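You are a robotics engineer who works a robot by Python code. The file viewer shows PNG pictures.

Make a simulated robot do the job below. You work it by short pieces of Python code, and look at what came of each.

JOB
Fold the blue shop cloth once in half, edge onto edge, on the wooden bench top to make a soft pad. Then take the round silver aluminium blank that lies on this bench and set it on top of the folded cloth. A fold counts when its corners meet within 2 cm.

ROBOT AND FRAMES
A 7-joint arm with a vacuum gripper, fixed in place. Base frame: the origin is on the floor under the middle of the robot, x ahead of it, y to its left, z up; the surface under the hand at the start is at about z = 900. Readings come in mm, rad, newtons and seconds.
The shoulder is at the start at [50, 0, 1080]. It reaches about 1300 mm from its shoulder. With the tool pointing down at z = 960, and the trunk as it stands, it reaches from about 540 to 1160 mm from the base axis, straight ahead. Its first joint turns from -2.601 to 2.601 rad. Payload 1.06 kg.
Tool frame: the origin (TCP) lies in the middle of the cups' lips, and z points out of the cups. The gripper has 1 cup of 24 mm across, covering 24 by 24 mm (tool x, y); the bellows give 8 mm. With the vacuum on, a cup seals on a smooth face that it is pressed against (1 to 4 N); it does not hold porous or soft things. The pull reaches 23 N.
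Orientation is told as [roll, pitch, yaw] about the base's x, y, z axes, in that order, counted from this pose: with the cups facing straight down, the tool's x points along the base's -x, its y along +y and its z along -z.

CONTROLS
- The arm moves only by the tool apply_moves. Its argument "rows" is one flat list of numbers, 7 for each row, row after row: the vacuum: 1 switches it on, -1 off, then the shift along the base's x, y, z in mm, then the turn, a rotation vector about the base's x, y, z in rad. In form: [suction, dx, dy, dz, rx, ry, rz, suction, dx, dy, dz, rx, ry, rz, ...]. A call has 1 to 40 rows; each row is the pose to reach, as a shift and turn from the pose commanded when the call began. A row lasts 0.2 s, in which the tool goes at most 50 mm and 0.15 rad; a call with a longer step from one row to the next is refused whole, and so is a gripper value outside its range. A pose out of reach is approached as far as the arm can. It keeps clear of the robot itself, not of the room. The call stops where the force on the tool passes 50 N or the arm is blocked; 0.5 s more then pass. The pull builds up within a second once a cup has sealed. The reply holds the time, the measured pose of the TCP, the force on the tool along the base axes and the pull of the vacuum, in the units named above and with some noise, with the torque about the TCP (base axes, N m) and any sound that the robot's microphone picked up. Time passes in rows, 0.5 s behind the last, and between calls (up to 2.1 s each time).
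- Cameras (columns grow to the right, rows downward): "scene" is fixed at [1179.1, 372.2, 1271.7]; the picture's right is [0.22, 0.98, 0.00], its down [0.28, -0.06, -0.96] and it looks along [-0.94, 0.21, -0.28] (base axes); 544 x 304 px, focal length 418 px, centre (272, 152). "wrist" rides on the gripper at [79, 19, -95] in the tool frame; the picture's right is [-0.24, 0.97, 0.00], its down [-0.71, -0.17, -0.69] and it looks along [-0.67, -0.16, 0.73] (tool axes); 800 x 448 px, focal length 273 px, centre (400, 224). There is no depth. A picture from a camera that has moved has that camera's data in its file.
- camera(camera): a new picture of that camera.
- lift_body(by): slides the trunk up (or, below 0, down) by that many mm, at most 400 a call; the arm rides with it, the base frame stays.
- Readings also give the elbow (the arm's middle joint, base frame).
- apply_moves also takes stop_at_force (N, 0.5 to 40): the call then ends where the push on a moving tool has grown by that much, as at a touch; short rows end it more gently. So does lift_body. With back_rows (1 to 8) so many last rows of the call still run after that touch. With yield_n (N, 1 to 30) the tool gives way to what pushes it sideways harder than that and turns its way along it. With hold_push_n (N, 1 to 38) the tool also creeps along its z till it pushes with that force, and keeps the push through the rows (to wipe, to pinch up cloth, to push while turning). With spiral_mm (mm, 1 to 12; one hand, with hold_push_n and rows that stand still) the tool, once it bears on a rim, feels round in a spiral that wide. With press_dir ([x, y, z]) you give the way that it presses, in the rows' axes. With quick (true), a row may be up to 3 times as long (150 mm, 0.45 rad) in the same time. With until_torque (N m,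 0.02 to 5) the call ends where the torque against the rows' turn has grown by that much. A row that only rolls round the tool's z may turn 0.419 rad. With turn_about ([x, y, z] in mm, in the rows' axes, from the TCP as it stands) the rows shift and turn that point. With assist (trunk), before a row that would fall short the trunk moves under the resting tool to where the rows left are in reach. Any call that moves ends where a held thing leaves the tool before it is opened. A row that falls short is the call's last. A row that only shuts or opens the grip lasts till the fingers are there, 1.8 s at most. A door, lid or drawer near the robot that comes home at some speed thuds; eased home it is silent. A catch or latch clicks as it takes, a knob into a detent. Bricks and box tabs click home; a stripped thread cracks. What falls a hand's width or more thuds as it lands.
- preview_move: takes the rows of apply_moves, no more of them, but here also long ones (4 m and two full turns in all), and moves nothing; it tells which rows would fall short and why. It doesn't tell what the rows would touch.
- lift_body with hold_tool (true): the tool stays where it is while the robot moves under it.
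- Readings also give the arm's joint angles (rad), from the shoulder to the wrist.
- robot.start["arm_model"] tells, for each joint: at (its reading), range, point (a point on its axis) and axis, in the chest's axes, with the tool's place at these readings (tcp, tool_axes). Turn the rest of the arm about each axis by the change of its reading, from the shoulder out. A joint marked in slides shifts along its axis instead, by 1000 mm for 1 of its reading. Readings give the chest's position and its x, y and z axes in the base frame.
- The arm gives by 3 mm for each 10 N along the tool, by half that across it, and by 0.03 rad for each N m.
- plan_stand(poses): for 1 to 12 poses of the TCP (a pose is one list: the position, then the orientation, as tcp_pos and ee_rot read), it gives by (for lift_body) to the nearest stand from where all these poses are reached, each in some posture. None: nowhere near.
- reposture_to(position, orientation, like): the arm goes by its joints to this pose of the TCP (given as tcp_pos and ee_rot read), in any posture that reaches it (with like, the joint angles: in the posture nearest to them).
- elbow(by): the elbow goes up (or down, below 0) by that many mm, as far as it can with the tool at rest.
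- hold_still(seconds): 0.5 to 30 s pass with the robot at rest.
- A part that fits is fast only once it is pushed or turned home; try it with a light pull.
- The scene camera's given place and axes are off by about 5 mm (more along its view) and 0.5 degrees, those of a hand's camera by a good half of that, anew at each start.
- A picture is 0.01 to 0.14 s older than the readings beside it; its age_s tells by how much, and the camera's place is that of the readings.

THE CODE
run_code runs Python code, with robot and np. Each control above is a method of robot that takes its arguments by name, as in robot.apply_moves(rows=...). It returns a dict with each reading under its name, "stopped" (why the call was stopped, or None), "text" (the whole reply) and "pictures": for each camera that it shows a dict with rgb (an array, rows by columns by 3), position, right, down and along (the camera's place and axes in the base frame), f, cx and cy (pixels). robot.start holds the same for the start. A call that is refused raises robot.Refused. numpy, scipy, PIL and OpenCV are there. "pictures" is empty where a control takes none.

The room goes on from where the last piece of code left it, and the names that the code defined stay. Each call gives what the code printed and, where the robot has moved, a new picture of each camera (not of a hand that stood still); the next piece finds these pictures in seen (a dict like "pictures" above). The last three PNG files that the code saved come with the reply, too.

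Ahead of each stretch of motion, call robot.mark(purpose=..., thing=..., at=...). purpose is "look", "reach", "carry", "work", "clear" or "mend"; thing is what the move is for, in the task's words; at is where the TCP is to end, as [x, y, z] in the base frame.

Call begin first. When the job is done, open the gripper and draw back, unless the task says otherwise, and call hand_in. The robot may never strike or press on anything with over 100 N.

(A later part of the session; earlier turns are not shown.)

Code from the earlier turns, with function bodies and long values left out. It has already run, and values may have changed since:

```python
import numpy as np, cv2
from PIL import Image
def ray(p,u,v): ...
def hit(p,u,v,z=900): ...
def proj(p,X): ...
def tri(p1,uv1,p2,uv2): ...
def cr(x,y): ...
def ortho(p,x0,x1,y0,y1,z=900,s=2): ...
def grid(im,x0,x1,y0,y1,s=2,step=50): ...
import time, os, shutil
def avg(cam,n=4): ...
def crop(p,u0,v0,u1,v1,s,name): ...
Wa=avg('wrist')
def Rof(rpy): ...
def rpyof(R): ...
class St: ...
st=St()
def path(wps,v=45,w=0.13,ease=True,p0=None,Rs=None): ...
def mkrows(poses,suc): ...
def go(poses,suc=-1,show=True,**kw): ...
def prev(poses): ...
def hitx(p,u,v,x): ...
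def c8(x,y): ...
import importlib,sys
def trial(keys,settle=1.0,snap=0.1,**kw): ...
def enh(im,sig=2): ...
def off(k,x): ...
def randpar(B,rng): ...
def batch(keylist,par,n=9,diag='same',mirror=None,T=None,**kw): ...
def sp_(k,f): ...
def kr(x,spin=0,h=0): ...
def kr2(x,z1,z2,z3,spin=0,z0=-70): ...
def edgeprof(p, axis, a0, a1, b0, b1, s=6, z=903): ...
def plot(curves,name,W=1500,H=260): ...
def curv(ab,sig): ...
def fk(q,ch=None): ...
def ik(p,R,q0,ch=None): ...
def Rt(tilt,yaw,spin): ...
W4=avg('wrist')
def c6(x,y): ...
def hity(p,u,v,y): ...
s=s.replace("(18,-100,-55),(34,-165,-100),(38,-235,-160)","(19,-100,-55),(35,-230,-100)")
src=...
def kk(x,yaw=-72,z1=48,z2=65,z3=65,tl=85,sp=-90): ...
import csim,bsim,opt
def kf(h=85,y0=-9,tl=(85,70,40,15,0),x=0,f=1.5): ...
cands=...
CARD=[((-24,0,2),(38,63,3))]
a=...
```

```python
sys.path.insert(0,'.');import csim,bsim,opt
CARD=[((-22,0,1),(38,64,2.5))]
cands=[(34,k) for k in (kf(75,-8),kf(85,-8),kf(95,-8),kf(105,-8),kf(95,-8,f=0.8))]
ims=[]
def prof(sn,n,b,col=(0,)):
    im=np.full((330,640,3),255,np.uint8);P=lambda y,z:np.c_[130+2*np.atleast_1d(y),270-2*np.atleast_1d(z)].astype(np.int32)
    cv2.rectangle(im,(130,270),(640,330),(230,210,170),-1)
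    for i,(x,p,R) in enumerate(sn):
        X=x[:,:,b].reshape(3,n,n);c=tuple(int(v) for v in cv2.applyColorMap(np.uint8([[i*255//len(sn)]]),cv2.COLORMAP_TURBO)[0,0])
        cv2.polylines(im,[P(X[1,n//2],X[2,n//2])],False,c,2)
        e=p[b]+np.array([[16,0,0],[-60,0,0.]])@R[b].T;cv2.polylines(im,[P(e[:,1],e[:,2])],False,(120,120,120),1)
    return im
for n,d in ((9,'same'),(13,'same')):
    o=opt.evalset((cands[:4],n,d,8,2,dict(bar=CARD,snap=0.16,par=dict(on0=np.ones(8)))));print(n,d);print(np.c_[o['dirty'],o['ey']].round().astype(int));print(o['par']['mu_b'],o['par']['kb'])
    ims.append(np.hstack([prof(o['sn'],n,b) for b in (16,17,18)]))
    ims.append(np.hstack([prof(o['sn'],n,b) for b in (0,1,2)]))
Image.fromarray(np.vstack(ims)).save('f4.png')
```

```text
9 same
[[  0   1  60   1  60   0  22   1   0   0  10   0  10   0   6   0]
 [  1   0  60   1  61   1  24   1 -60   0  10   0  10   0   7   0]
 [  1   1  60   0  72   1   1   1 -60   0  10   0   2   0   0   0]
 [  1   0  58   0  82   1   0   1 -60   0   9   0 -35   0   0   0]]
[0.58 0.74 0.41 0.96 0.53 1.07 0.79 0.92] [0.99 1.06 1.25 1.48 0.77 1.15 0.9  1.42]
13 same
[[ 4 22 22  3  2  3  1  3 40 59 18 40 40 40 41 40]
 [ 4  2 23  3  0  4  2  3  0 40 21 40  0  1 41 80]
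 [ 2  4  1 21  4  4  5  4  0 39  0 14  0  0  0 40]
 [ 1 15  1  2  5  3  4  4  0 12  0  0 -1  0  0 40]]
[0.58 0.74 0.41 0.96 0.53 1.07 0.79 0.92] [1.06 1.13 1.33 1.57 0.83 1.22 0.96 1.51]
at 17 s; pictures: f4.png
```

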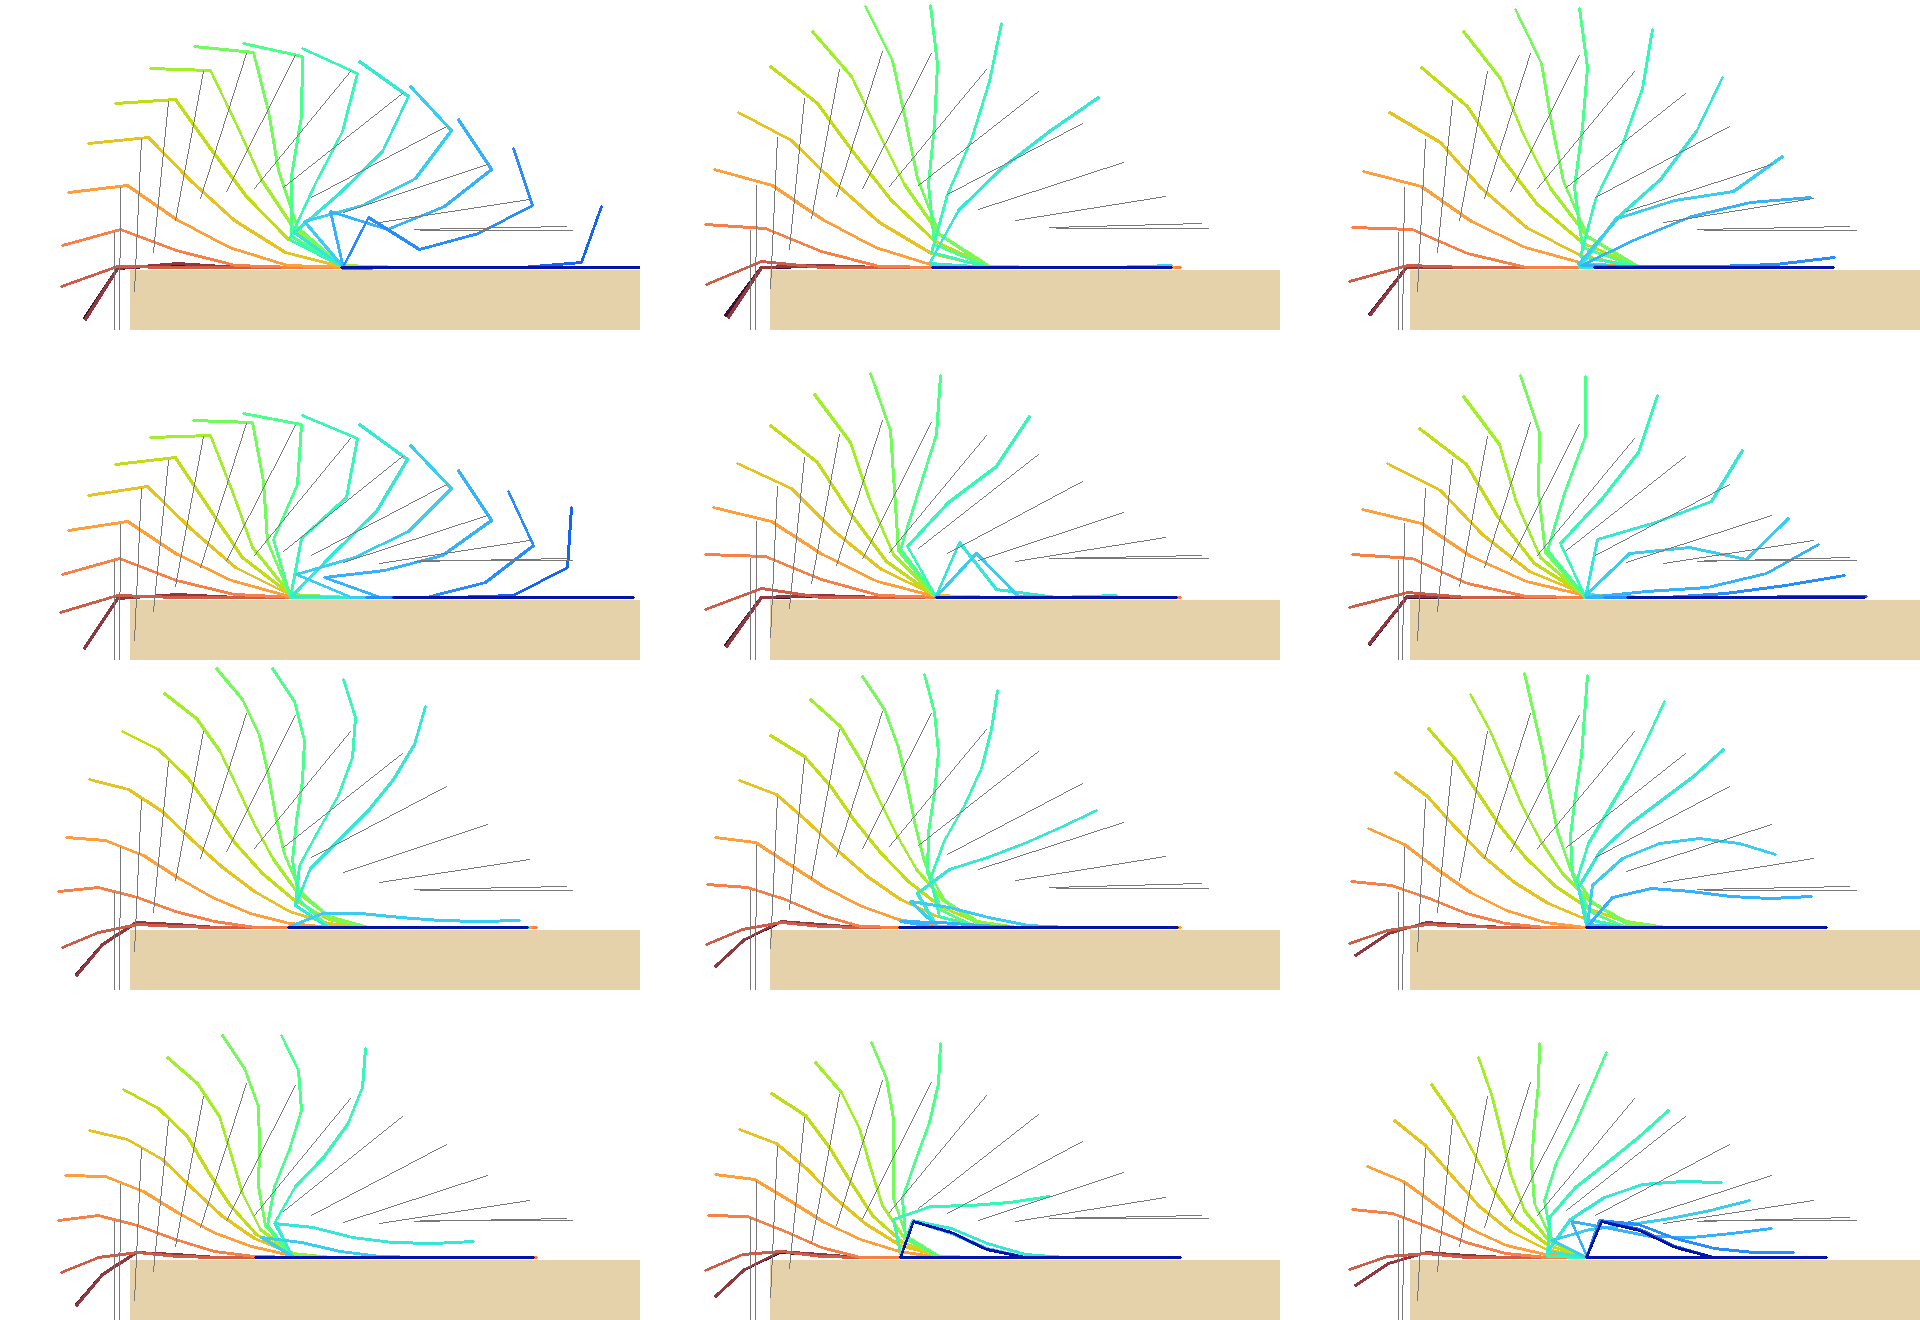

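```python
robot.mark(purpose='reach',thing='card (folding board for the blue shop cloth)',at=[213,566,965])
ps=path([((370,505,985),Rt(0,0,0)),((213,566,965),Rt(0,0,-87.3))],w=0.148)
prev(ps)
r=go(ps)
W5=avg('wrist');S5=avg('scene')
Image.fromarray(grid(ortho(W5,120,360,470,650,z=901,s=5),120,360,470,650,s=5,step=20)).save('a.png')
```

```text
every row is in reach
time_s: 21.9
tcp_pos: [213.7, 564.4, 963.8]
ee_rot: [0.003, -0.002, -1.526]
wrist_force: [0.6, -1.0, -0.1]
ft_torque: [-0.02, -0.01, 0.01]
pull: 0.0
joint angles: [-1.29, 1.703, 0.058, 0.058, -0.005, -1.705, 2.813]
elbow: [186.3, 469.7, 1145.5]
joints allow a turn about the tool's z of: [0.175, -5.76]
trunk travel left (down, up): [-575.0, 135.0]
chest position: [-0.9, 0.3, 1080.2]
chest axes: [[1.0, 0.0, 0.0001], [0.0, 1.0, -0.0002], [-0.0001, 0.0002, 1.0]]
at 22 s; pictures: scene, wrist, a.png
```

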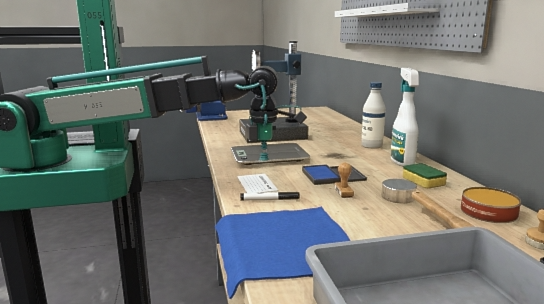

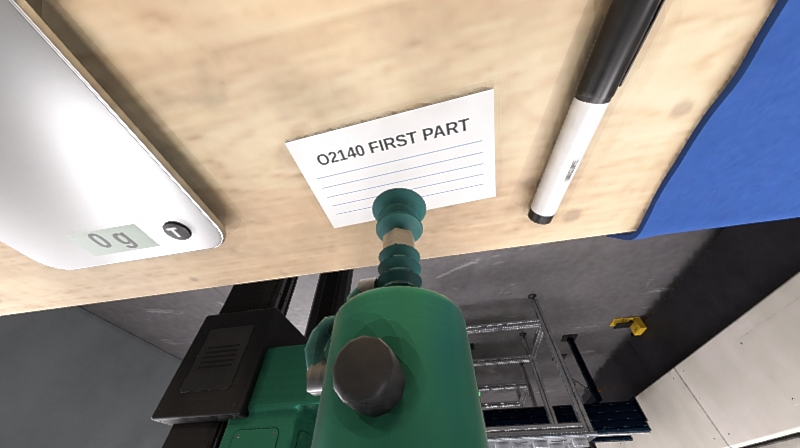

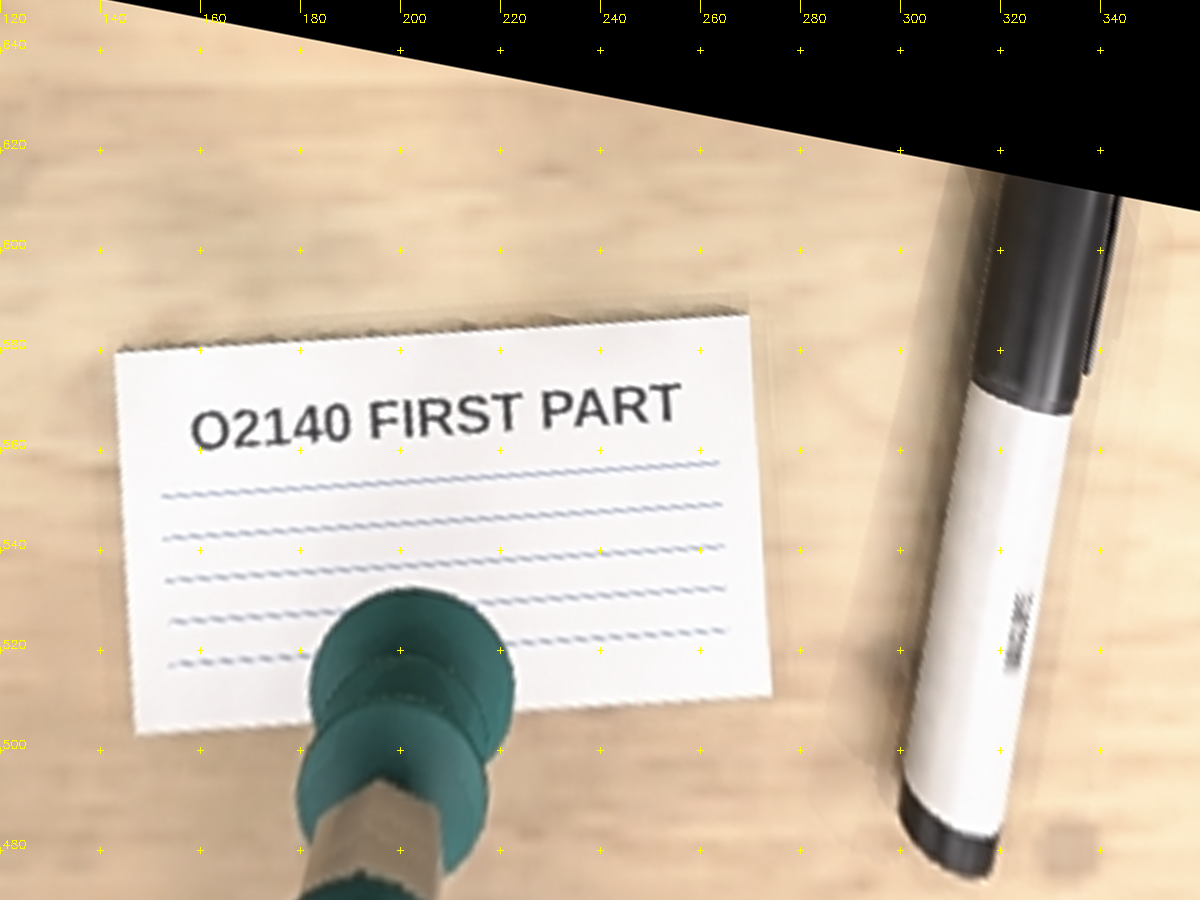

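```python
CARD_P=np.array([207.4,566.2,902.]);CARD_R=Rt(0,0,-86.6)
robot.mark(purpose='reach',thing='card (folding board for the blue shop cloth)',at=list(CARD_P))
r=go(path([((207.4,566.2,911),CARD_R)],v=35),show=False)
r=go([(np.array([207.4,566.2,911-3*i]),CARD_R) for i in range(1,6)],suc=1,stop_at_force=2.0)
if r['pull']<15: r=robot.hold_still(seconds=0.6);print(r['text'])
```

```text
time_s: 24.3
tcp_pos: [208.2, 565.1, 901.5]
ee_rot: [0.003, -0.005, -1.516]
wrist_force: [0.2, -0.9, 1.5]
ft_torque: [0.01, 0.04, -0.02]
pull: 11.0
joint angles: [-1.3, 1.597, 0.054, 0.054, -0.003, -1.599, 2.813]
elbow: [183.0, 467.8, 1091.4]
joints allow a turn about the tool's z of: [0.175, -5.76]
trunk travel left (down, up): [-575.0, 135.0]
chest position: [-0.9, 0.1, 1080.2]
chest axes: [[1.0, 0.0, 0.0001], [0.0, 1.0, 0.0], [-0.0001, 0.0, 1.0]]
stopped in row 5: the force on the tool changed by as much as was asked; the commanded pose now lies on the row's line, as far along as the tool got
time_s: 24.9
tcp_pos: [208.2, 565.1, 901.5]
ee_rot: [0.003, -0.005, -1.516]
wrist_force: [-0.1, -0.3, 0.6]
mean force: [0.17, 0.51, 0.63]
ft_torque: [-0.01, 0.01, 0.0]
pull: 10.6
joint angles: [-1.3, 1.597, 0.054, 0.054, -0.003, -1.599, 2.813]
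elbow: [180.9, 469.0, 1090.4]
trunk travel left (down, up): [-575.0, 135.0]
chest position: [-0.9, 0.2, 1080.2]
chest axes: [[1.0, 0.0, 0.0001], [0.0, 1.0, -0.0001], [-0.0001, 0.0001, 1.0]]
at 25 s; pictures: scene, wrist
```

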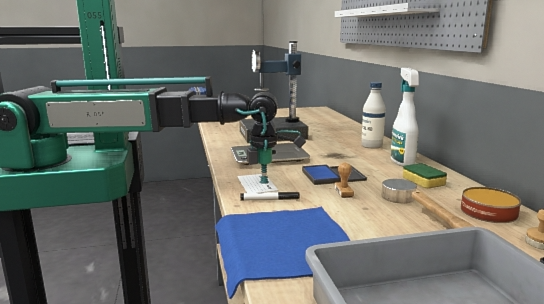

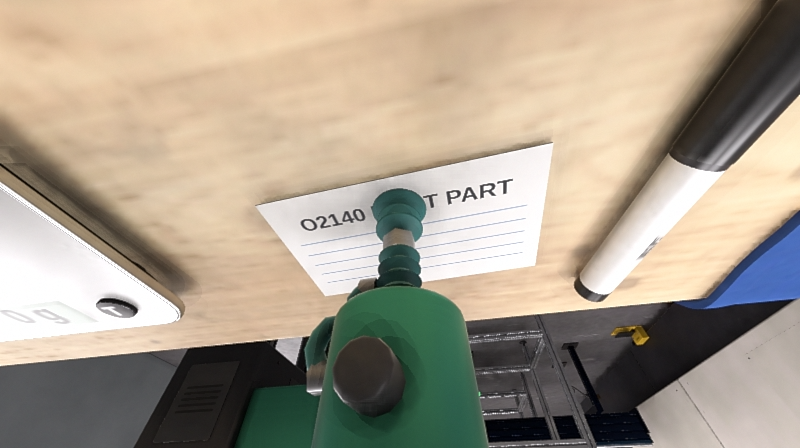

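```python
W6=seen['wrist']
st.p=np.array([207.4,566.2,901.3])
robot.mark(purpose='carry',thing='card (folding board for the blue shop cloth)',at=[207,566,921])
r=go([(st.p+[0,0,5*i],CARD_R) for i in range(1,5)],suc=1,stop_at_force=3.0)
```

```text
time_s: 26.1
tcp_pos: [208.9, 564.8, 922.5]
ee_rot: [0.003, -0.005, -1.516]
wrist_force: [-0.2, -0.7, 0.2]
ft_torque: [0.02, -0.04, 0.0]
pull: 10.4
joint angles: [-1.299, 1.634, 0.054, 0.054, -0.003, -1.635, 2.813]
elbow: [180.5, 469.8, 1109.1]
joints allow a turn about the tool's z of: [0.175, -5.76]
trunk travel left (down, up): [-575.0, 135.0]
chest position: [-0.9, 0.2, 1080.2]
chest axes: [[1.0, 0.0, 0.0001], [0.0, 1.0, -0.0001], [-0.0001, 0.0001, 1.0]]
at 26 s; pictures: scene, wrist
```

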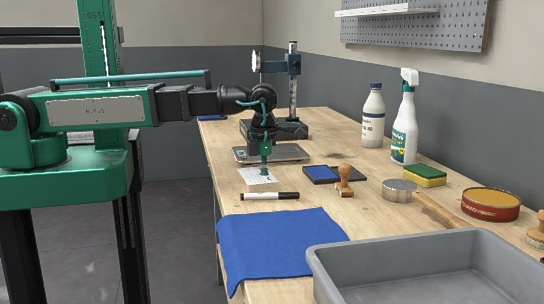

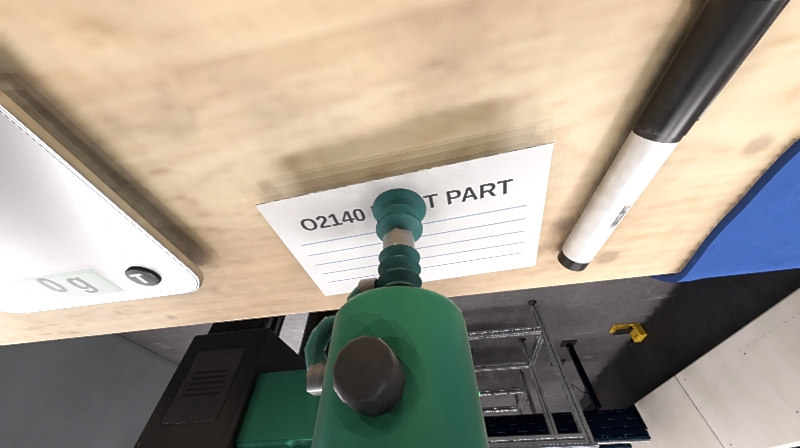

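```python
W7=avg('wrist');r=st.last
Pt=np.array(r['tcp_pos']);Rm=Rof(r['ee_rot'])
for uv in ((256.5,205),(552.5,142),(535,266),(326,295.5)):
    print((hit(W7,*uv,Pt[2])-Pt)@Rm)
src=r'''
import opt,bsim,numpy as np,pickle,sys,time
from multiprocessing import Pool
CARD=[((-21,0,1),(38,63.5,2.5))]
def keys(v):
    y0,y1,z1,t1,y2,z2,t2,y3,z3,t3,y4,z4,t4,f=v
    y0=min(y0,-8);f=np.clip(f,0.9,1.8)
    K=[(0,0,y0,-50,90,0,-90),(0.6,0,y0,10,90,0,-90),(1.2,0,y1,z1,t1,0,-90),(1.8,0,y2,z2,t2,0,-90),(2.4,0,y3,z3,t3,0,-90),(3.0,0,y4,z4,t4,0,-90),(3.4,0,y4+25,max(z4-10,25),max(t4-10,-10),0,-90)]
    return [(k[0]/f,*k[1:]) for k in K]
def clearc(k):
    P,R=bsim.traj(k,k[-1][0]);L=np.array([(x,0,1.) for x in np.linspace(-60,17,12)]);X=P[:,None]+np.einsum('tab,kb->tka',R,L)
    return min(np.maximum(-X[...,1],X[...,2]-6).min(),opt.clear(P,R).min())
if __name__=='__main__':
    try:S=pickle.load(open('cem.pk','rb'))
    except Exception:S=dict(m=np.array([-9,10,65,88,55,92,72,115,82,42,170,45,15,1.3]),s=np.array([2.5,8,10,8,10,9,12,10,10,12,10,10,10,.25]),g=0,log=[])
    t0=time.time()
    with Pool(2) as pool:
        while time.time()-t0<float(sys.argv[1]):
            rng=np.random.default_rng(S['g']);V=[S['m']]
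            while len(V)<16:
                v=S['m']+S['s']*rng.normal(size=14)
                if clearc(keys(v))>4:V.append(v)
            c=[(34,keys(v)) for v in V];kw=dict(bar=CARD,par=dict(on0=np.ones(6)));g=S['g']
            jobs=[(c,13,'same',6,g*10,kw),(c,11,('same','alt')[g%2],6,g*10+1,kw),(c,9,'same',6,g*10+2,kw),(c,9,'alt',6,g*10+3,kw)]
            R=pool.map(opt.evalset,jobs,1);cost=np.hstack([o['cost'] for o in R]).mean(1);V=np.array(V)
            o=np.argsort(cost)[:6];w=np.log(6.5)-np.log(np.arange(1,7));w/=w.sum()
            S['s']=np.sqrt(0.8*S['s']**2+0.2*(w@(V[o]-S['m'])**2));S['m']=S['m']+0.8*(w@V[o]-S['m']);S['g']+=1
            print(g,'%.2f %.2f'%(cost[0],cost.min()),[(int((r['dirty'][0]<18).sum()),int((r['cor'][0]<18).sum())) for r in R],S['m'].round(1).tolist(),int(time.time()-t0),flush=True)
            pickle.dump(S,open('cem.pk','wb'))
'''
open('cem.py','w').write(src)
import subprocess
o=subprocess.run([sys.executable,'cem.py','100'],capture_output=True,text=True);print(o.stdout,o.stderr[-1500:])
```

```text
[ 19.82 -62.75  -0.29]
[20.52 62.46  0.08]
[-56.78  63.35   0.47]
[-56.51 -63.29   0.09]
0 0.21 0.17 [(6, 4), (5, 4), (5, 5), (5, 5)] [-11.0, 5.5, 69.8, 82.6, 58.9, 97.1, 77.9, 111.8, 79.6, 47.9, 168.8, 45.5, 9.4, 1.5] 85
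1 0.28 0.15 [(6, 2), (5, 5), (4, 4), (5, 5)] [-11.1, 2.8, 74.0, 77.9, 51.8, 97.6, 78.5, 112.4, 76.3, 52.0, 165.2, 38.8, 11.1, 1.3] 167
at 26 s; pictures: none, as the robot has not moved
```

```python
s=open('cem.py').read().replace("((-21,0,1)","((-18.5,0,1)").replace("np.linspace(-60,17,12)","np.linspace(-57,20,12)");open('cem.py','w').write(s)
o=subprocess.run([sys.executable,'cem.py','200'],capture_output=True,text=True);print(o.stdout,o.stderr[-1500:])
```

```text
2 0.13 0.12 [(5, 4), (5, 5), (6, 6), (6, 6)] [-13.0, -0.7, 75.6, 78.0, 52.4, 100.6, 78.6, 116.1, 75.8, 58.3, 159.0, 38.9, 12.0, 1.4] 90
3 0.18 0.16 [(5, 3), (5, 3), (6, 6), (6, 6)] [-13.7, -0.0, 80.1, 77.0, 48.5, 97.3, 79.3, 118.3, 74.9, 60.3, 153.8, 41.3, 6.7, 1.5] 189
4 0.18 0.10 [(6, 5), (5, 5), (5, 5), (5, 5)] [-14.2, 0.3, 82.5, 77.2, 47.3, 96.6, 78.1, 118.5, 74.0, 61.8, 158.1, 45.9, -1.5, 1.5] 273
at 26 s; pictures: none, as the robot has not moved
```

```python
o=subprocess.run([sys.executable,'cem.py','200'],capture_output=True,text=True);print(o.stdout,o.stderr[-1500:])
```

```text
5 0.15 0.13 [(6, 5), (5, 4), (6, 6), (5, 5)] [-15.8, 3.4, 83.8, 76.4, 50.7, 100.8, 70.0, 116.3, 72.2, 63.5, 156.3, 43.5, -6.6, 1.6] 73
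6 0.10 0.07 [(5, 6), (5, 5), (6, 6), (6, 6)] [-14.1, 4.9, 83.7, 74.1, 52.2, 99.5, 75.1, 115.6, 71.2, 63.8, 157.4, 42.9, -10.2, 1.8] 166
7 0.07 0.03 [(5, 5), (6, 6), (6, 6), (6, 6)] [-14.6, 5.6, 80.7, 71.4, 49.6, 97.0, 78.0, 115.5, 71.9, 64.9, 157.7, 42.6, -9.5, 1.8] 233
at 26 s; pictures: none, as the robot has not moved
```

```python
o=subprocess.run([sys.executable,'cem.py','200'],capture_output=True,text=True);print(o.stdout,o.stderr[-1500:])
```

```text
8 0.18 0.06 [(5, 4), (5, 5), (6, 6), (5, 5)] [-14.2, 4.8, 79.8, 72.9, 47.0, 96.6, 81.5, 115.2, 71.9, 69.4, 160.7, 45.5, -14.3, 1.8] 85
9 0.14 0.09 [(5, 6), (5, 5), (5, 5), (6, 6)] [-14.7, 9.9, 77.2, 72.7, 44.9, 98.8, 79.5, 119.4, 74.1, 72.2, 162.4, 46.4, -17.4, 2.0] 161
10 0.11 0.11 [(6, 6), (4, 4), (6, 6), (6, 6)] [-14.9, 8.4, 76.3, 72.9, 44.5, 99.0, 79.7, 118.2, 75.8, 71.8, 163.5, 46.4, -17.2, 2.0] 240
at 26 s; pictures: none, as the robot has not moved
```

```python
CL=np.array([(x,y,1.) for x in np.linspace(-57,20,8) for y in (-63,0,63)])
def check(ps,q=None,pr=True):
    q=np.array(st.last['joint angles']) if q is None else q
    sys.path.insert(0,'.');import opt
    for p,R in ps:
        q=ik(p,R,q);X=p+CL@R.T;y=X[:,1]-447;z=X[:,2]-900
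        cb=np.where((y<0)&(z>0),np.hypot(y,z),np.maximum(-y,z)).min()
        inx=(X[:,0]>380)&(X[:,0]<635);hem=np.hypot(y+22,z+22)[inx].min() if inx.any() else 999
        ct=opt.clear(np.array([p-[0,447,900]]),np.array([R]))[0]
        if pr:print(p.round(),q,'card-bench %.0f card-hem %.0f tool-bench %.0f'%(cb,hem,ct))
    return q
ps=path([((240,548,960),Rt(0,0,-88)),((400,462,978),Rt(20,-1,-90)),((488,406,935),Rt(55,-1,-90)),((508.5,398,872),Rt(83,-1,-90)),((508.5,412,842),Rt(90,-1,-90)),((508.5,434,840),Rt(90,-1,-90))],v=42,w=0.14)
check(ps);prev(ps);
```

```text
[218. 560. 938.] [-1.28  1.66  0.05  0.05 -0.   -1.66  2.8 ] card-bench 37 card-hem 999 tool-bench 33
[247. 544. 962.] [-1.22  1.7   0.05  0.05  0.01 -1.68  2.76] card-bench 60 card-hem 999 tool-bench 57
[283. 525. 969.] [-1.14  1.71  0.04  0.04  0.04 -1.62  2.69] card-bench 62 card-hem 999 tool-bench 63
[320. 506. 973.] [-1.05  1.72  0.04  0.04  0.08 -1.57  2.62] card-bench 63 card-hem 89 tool-bench 66
[357. 486. 976.] [-0.96  1.72  0.03  0.03  0.14 -1.52  2.54] card-bench 64 card-hem 84 tool-bench 69
[394. 466. 978.] [-0.87  1.72  0.03  0.03  0.21 -1.46  2.46] card-bench 66 card-hem 82 tool-bench 69
[421. 449. 976.] [-0.77  1.7   0.02  0.02  0.33 -1.37  2.35] card-bench 65 card-hem 76 tool-bench 66
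[445. 433. 968.] [-0.69  1.66  0.02  0.02  0.47 -1.27  2.23] card-bench 62 card-hem 68 tool-bench 61
[466. 419. 956.] [-0.61  1.61  0.01  0.01  0.63 -1.19  2.08] card-bench 58 card-hem 60 tool-bench 56
[482. 409. 942.] [-0.54  1.54  0.01  0.01  0.81 -1.13  1.93] card-bench 54 card-hem 52 tool-bench 53
[492. 404. 929.] [-0.5   1.47  0.01  0.01  1.   -1.08  1.77] card-bench 50 card-hem 42 tool-bench 49
[500. 401. 914.] [-0.46  1.39  0.01  0.01  1.2  -1.06  1.59] card-bench 46 card-hem 34 tool-bench 46
[506. 399. 896.] [-0.44  1.31  0.02  0.02  1.4  -1.07  1.42] card-bench 43 card-hem 28 tool-bench 45
[508. 398. 874.] [-0.43  1.22  0.03  0.03  1.6  -1.11  1.25] card-bench 44 card-hem 24 tool-bench 47
[508. 413. 842.] [-0.45  1.13  0.04  0.04  1.78 -1.15  1.08] card-bench 32 card-hem 19 tool-bench 34
[508. 434. 840.] [-0.49  1.13  0.04  0.04  1.8  -1.12  1.08] card-bench 11 card-hem 20 tool-bench 13
every row is in reach
at 26 s; pictures: scene, wrist
```

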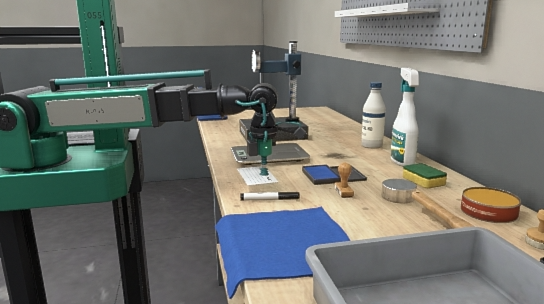

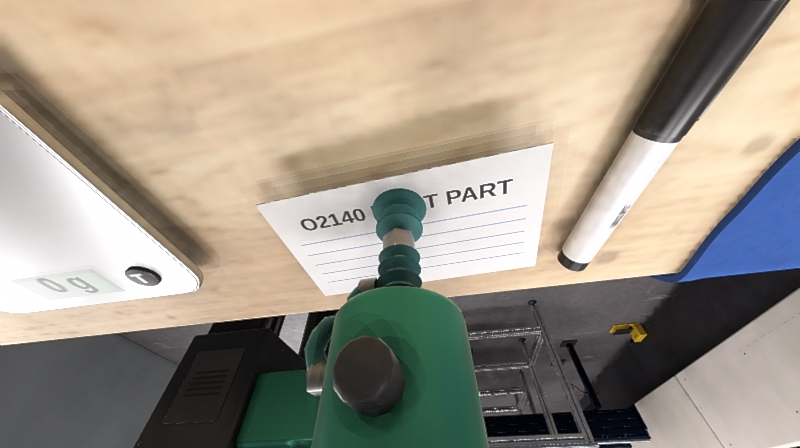

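```python
robot.mark(purpose='reach',thing='blue shop cloth',at=[508.5,434,840])
r=go(ps,suc=1)
S8=avg('scene',6);W8=avg('wrist')
crop(S8,130,190,330,304,8,'a.png')
```

```text
time_s: 29.9
tcp_pos: [508.6, 432.9, 840.2]
ee_rot: [2.64, 1.569, 1.049]
wrist_force: [0.7, -0.4, -0.6]
ft_torque: [0.07, 0.04, -0.01]
pull: 11.0
joint angles: [-0.485, 1.134, 0.044, 0.044, 1.801, -1.117, 1.08]
elbow: [424.7, 197.8, 887.6]
joints allow a turn about the tool's z of: [1.92, -4.014]
trunk travel left (down, up): [-575.0, 135.0]
chest position: [-0.9, 0.1, 1080.2]
chest axes: [[1.0, 0.0, 0.0001], [0.0, 1.0, 0.0], [-0.0001, 0.0, 1.0]]
at 30 s; pictures: scene, wrist, a.png
```

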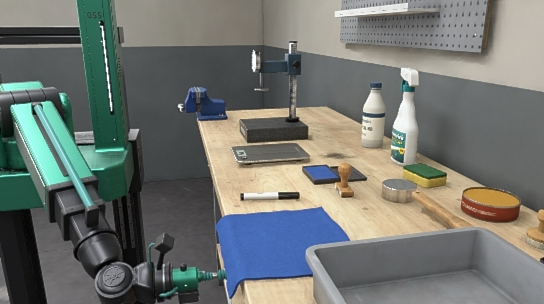

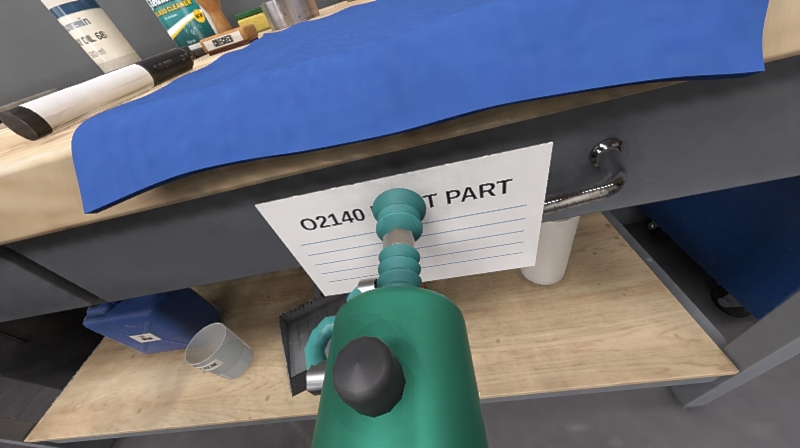

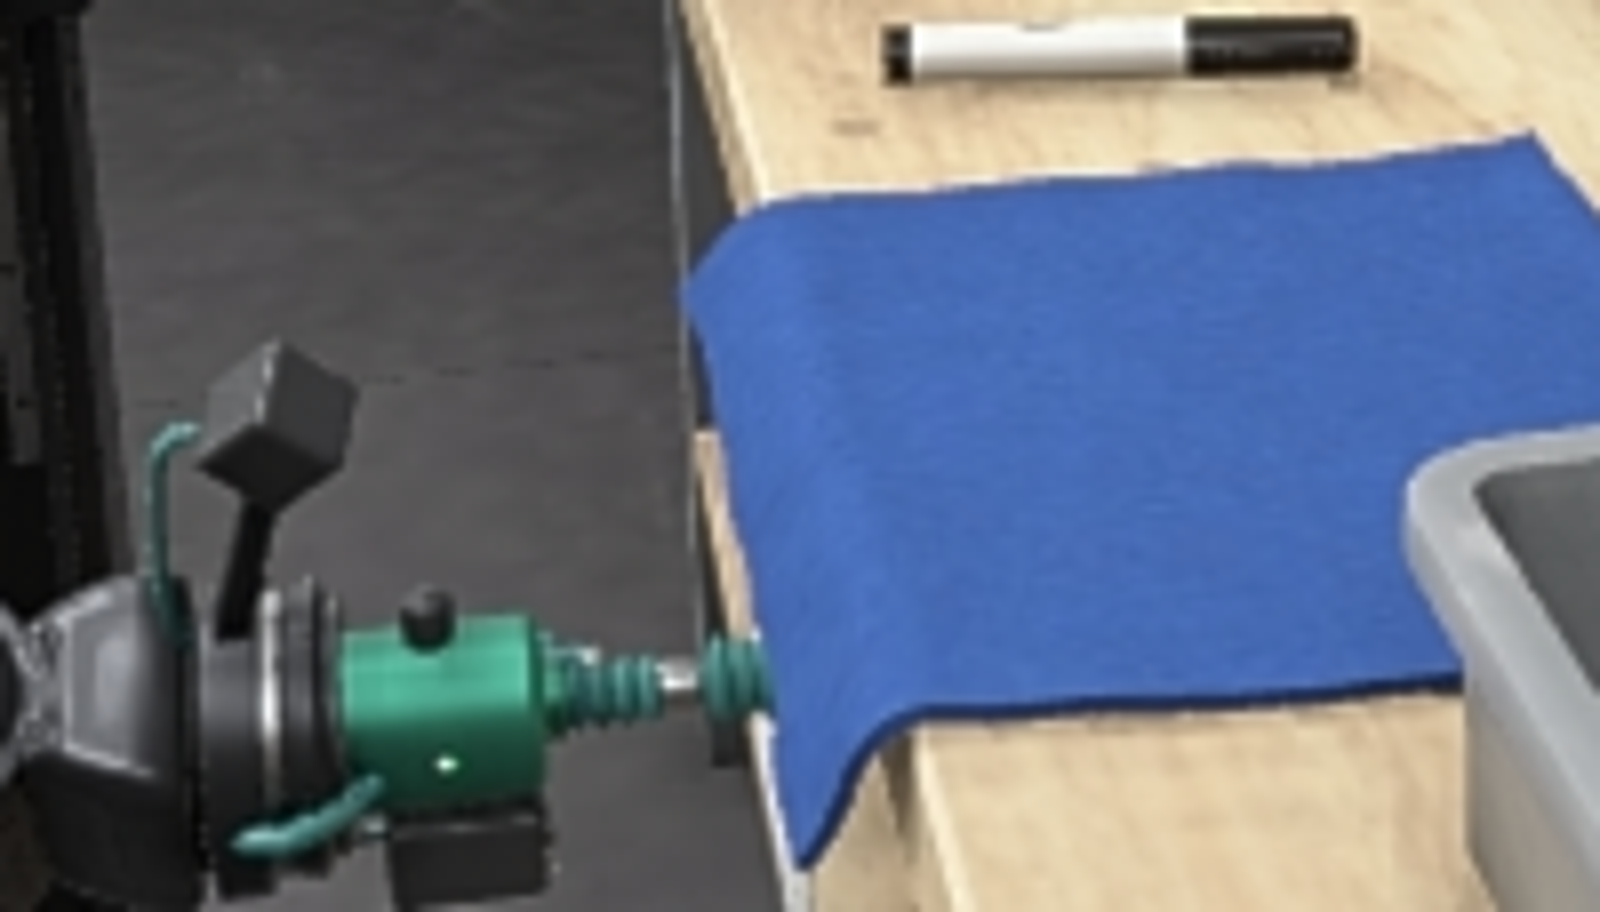

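```python
def bluemask(p):
    im=p['rgb'].astype(int);return (im[...,2]-im[...,0]>18)&(im[...,2]-im[...,1]>12)
m8=bluemask(W8);m4=bluemask(W4)
# hem in W8: lowest blue pixel per column
h8=[(u,np.nonzero(m8[:215,u])[0].max()+.5) for u in range(90,760,30) if m8[:215,u].any()]
h4=np.array([(u,np.nonzero(m4[:200,u])[0].min()-.5) for u in range(250,632) if m4[:200,u].any()])
for u,v in h8:
    o,d=ray(W8,u,v);ts=np.linspace(60,260,800);X=o+ts[:,None]*d;uv=proj(W4,X);e=uv[:,1]-np.interp(uv[:,0],h4[:,0],h4[:,1]);ok=(X[:,1]>400)&(X[:,1]<447)
    i=np.argmin(np.where(ok,abs(e),1e9));print(u,X[i].round(1),round(e[i],1))
print('A',tri(W8,(85,213),W4,(633,36)),'B',tri(W8,(764,71),W4,(242,166)))
# bench lower front edge and drawer lower edge as lines along x
def linex(p1,uv1,p2,uv2):
    o1,d1=ray(p1,*uv1);o2,d2=ray(p2,*uv2);t=np.linalg.solve(np.c_[d1[1:],-d2[1:]],(o2-o1)[1:]);return (o1+d1*t[0])[1:]
print('slab lower edge',linex(W8,(40,235),W4,(600+600/6,283/6)),'drawer lower edge',linex(W8,(200,285),W4,(600+600/6,266/6)))
for yf in (465,470,475):
    b=hity(W8,605,152,yf);o,d=ray(W8,617,181);t=np.linalg.lstsq(d[[0,2],None],(b-o)[[0,2]],rcond=None)[0];print(yf,b,o+d*t)
crop(W8,500,100,680,260,7,'a.png')
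```

```text
90 [393.2 421.3 881. ] 0.2
120 [407.7 422.7 882.3] -0.0
150 [422.3 423.5 883.8] -0.1
180 [436.3 423.8 885. ] 0.1
210 [449.5 423.7 885.6] -0.1
240 [461. 424. 885.] -0.2
270 [472.2 424.  884.2] 0.1
300 [483.6 423.2 883.8] -0.0
330 [494.3 423.  883.1] 0.2
360 [504.8 423.  882.7] 0.0
390 [514.9 423.5 882.1] -0.1
420 [525.  424.4 882. ] -0.0
450 [534.8 423.9 882.5] 0.1
480 [544.  423.  883.1] -0.0
510 [553.2 423.5 882.8] 0.0
540 [562.7 425.  881.8] 0.1
570 [571.6 425.2 881. ] -0.0
600 [579.8 424.4 880.7] 0.1
630 [587.4 423.1 880.4] 0.0
660 [642.1 446.9 792.9] -8.8
690 [658.4 447.  788.6] -7.0
720 [674.6 446.9 784.5] -7.4
750 [690.9 446.9 780.3] -6.9
A (array([389.36, 421.89, 880.83]), np.float64(0.8846288206048846)) B (array([623.11, 421.97, 875.59]), np.float64(0.3387304568662633))
slab lower edge [445.62 863.6 ] drawer lower edge [500.67 741.97]
465 [615.56 465.   827.87] [611.36 445.24 824.13]
470 [619.09 470.   824.24] [614.72 449.46 820.35]
475 [622.61 475.   820.61] [618.08 453.69 816.57]
at 30 s; pictures: a.png
```

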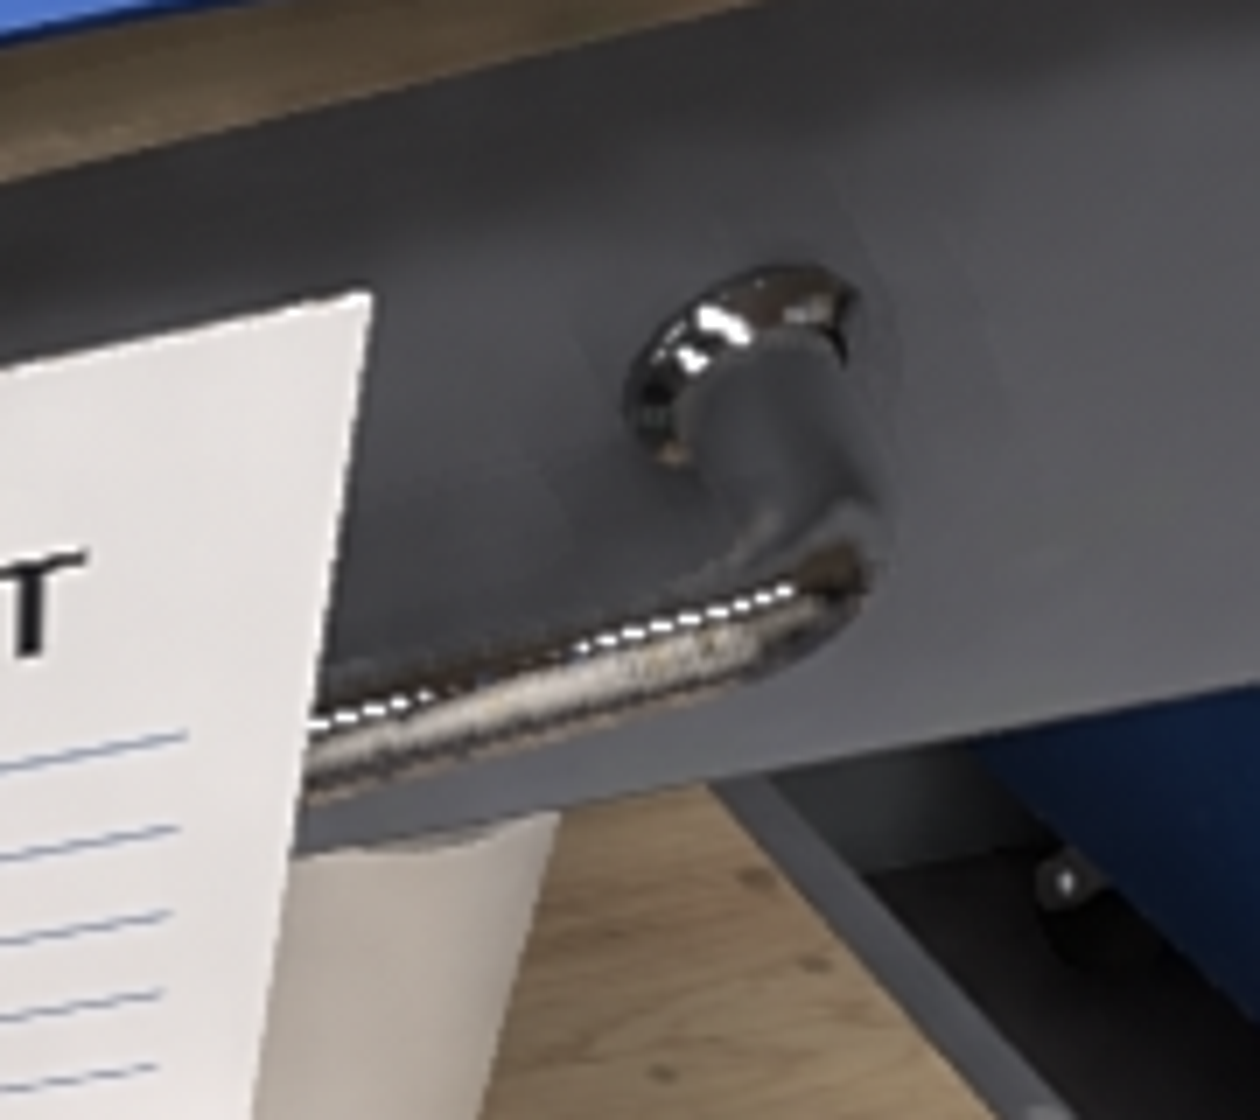

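```python
X0=508.5
def KP(y,z,t,x=None): return (np.array([X0 if x is None else x,446.5+y+1.0,900.+z]),Rt(t,-1,-90))
ps=path([KP(-11.5,-35,90),KP(-11.5,10,90),KP(-6,48,84),KP(6,78,76)],v=24)
check(ps)
robot.mark(purpose='work',thing='blue shop cloth',at=list(ps[-1][0]))
r=go(ps,suc=1)
S9=avg('scene',6);W9=avg('wrist')
crop(S9,150,140,370,304,7,'a.png')
```

```text
[508. 435. 852.] [-0.49  1.15  0.04  0.04  1.79 -1.11  1.1 ] card-bench 10 card-hem 12 tool-bench 12
[508. 436. 875.] [-0.49  1.19  0.04  0.04  1.77 -1.1   1.14] card-bench 9 card-hem 12 tool-bench 11
[508. 436. 899.] [-0.49  1.23  0.03  0.03  1.75 -1.09  1.19] card-bench 9 card-hem 11 tool-bench 11
[508. 437. 922.] [-0.49  1.28  0.03  0.03  1.69 -1.07  1.26] card-bench 9 card-hem 10 tool-bench 12
[508. 441. 945.] [-0.5   1.35  0.03  0.03  1.59 -1.05  1.37] card-bench 8 card-hem 15 tool-bench 29
[508. 448. 967.] [-0.52  1.43  0.02  0.02  1.43 -1.02  1.52] card-bench 14 card-hem 36 tool-bench 51
[508. 454. 978.] [-0.53  1.47  0.03  0.03  1.35 -1.02  1.6 ] card-bench 23 card-hem 47 tool-bench 61
time_s: 31.6
tcp_pos: [508.5, 452.8, 979.8]
ee_rot: [0.013, 1.329, -1.575]
wrist_force: [0.3, -0.3, -0.5]
ft_torque: [0.0, -0.01, 0.01]
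pull: 10.8
joint angles: [-0.525, 1.468, 0.024, 0.024, 1.349, -1.019, 1.595]
elbow: [418.6, 216.0, 1039.0]
joints allow a turn about the tool's z of: [1.396, -4.538]
trunk travel left (down, up): [-575.0, 135.0]
chest position: [-0.9, 0.1, 1080.2]
chest axes: [[1.0, 0.0, 0.0001], [0.0, 1.0, 0.0], [-0.0001, 0.0, 1.0]]
at 32 s; pictures: scene, wrist, a.png
```

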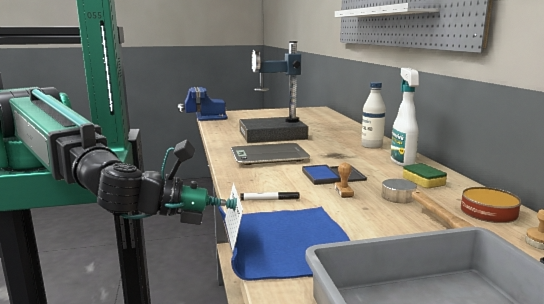

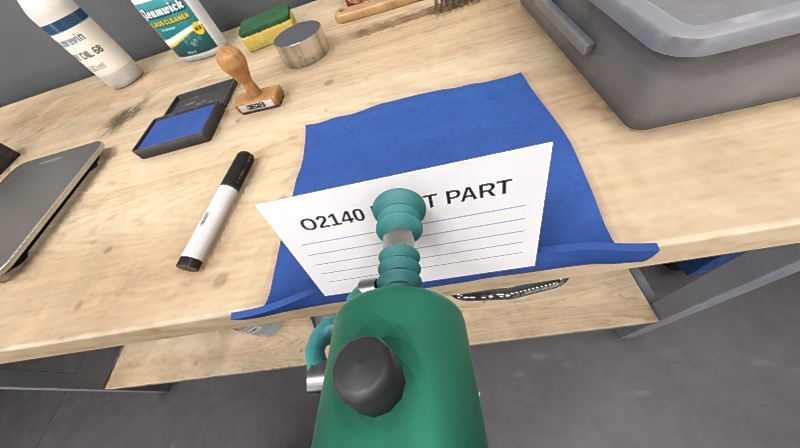

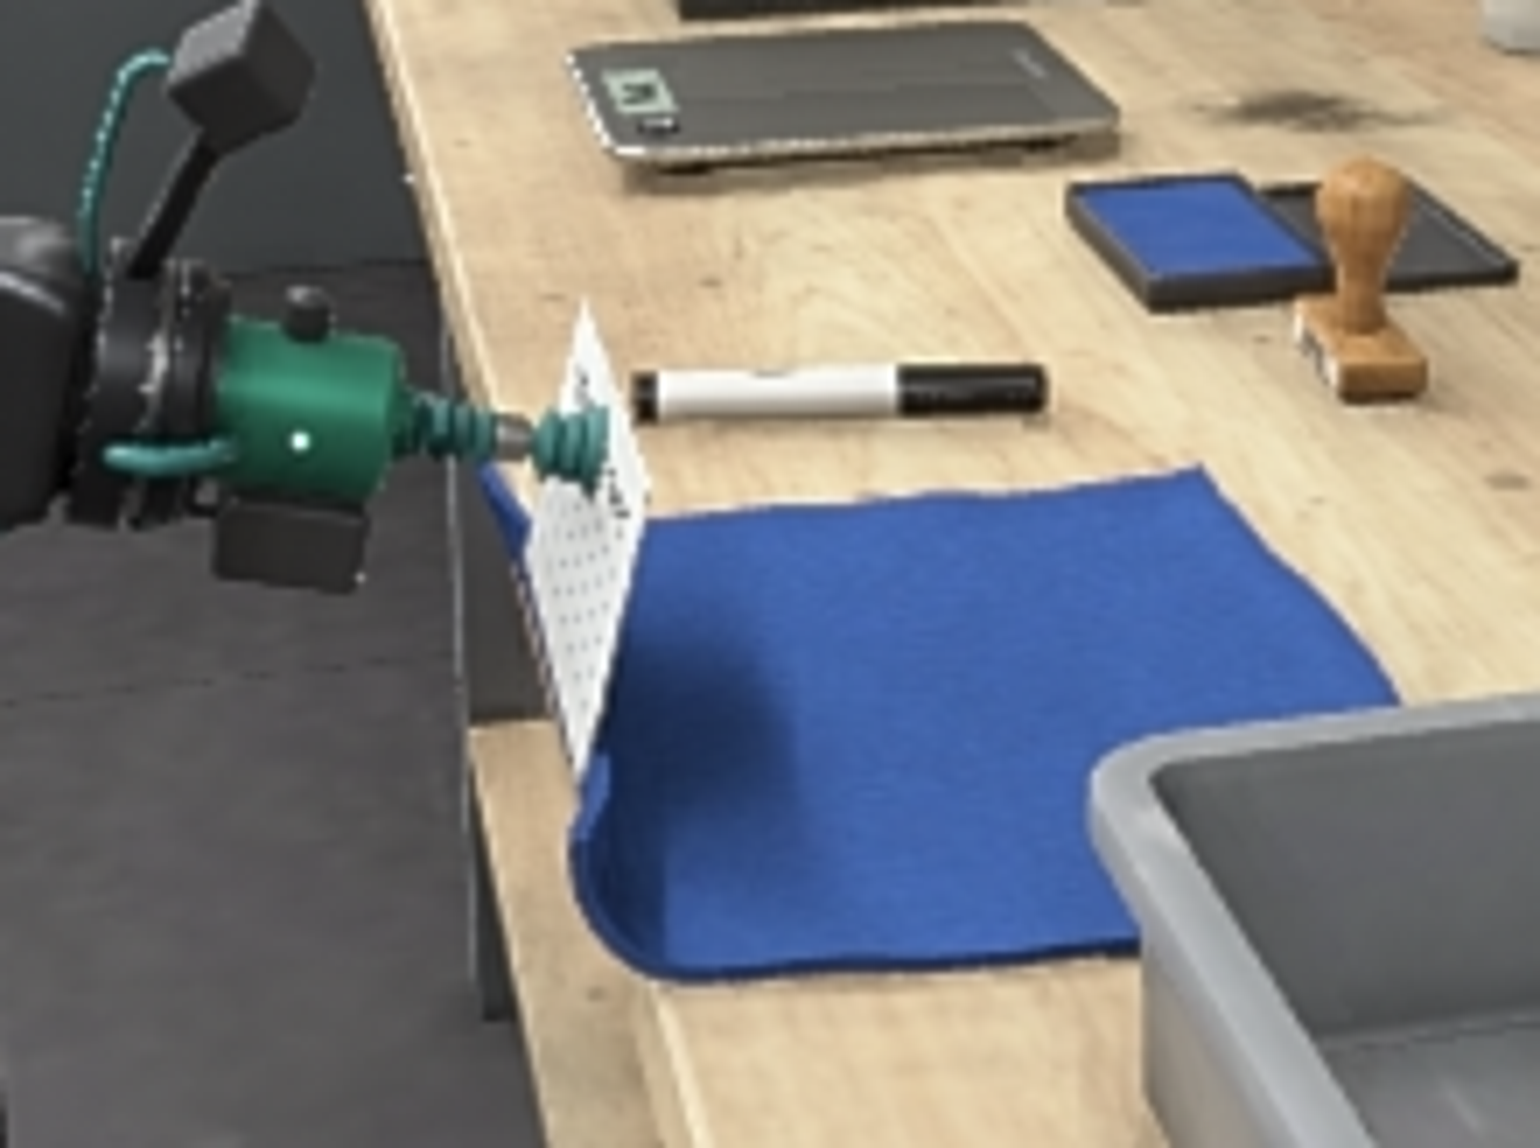

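```python
crop(S9,215,195,285,295,11,'a.png');crop(W9,480,170,700,330,7,'b.png');crop(W9,210,190,390,340,7,'c.png')
def c7(x,y): return (150+x/7-.5,140+y/7-.5)
print('A',tri(S9,c7(478,470),W9,(232,315)),'B',tri(S9,c7(575,850),W9,(659,245)))
print('C',hit(W9,521,73,903),'D',hit(W9,305,125,903))
```

```text
A (array([376.49, 437.  , 918.76]), np.float64(1.7988462304699975)) B (array([625.89, 433.51, 938.22]), np.float64(0.4437886751814505))
C [633.56 651.77 903.  ] D [392.45 658.53 903.  ]
at 32 s; pictures: a.png, b.png, c.png
```

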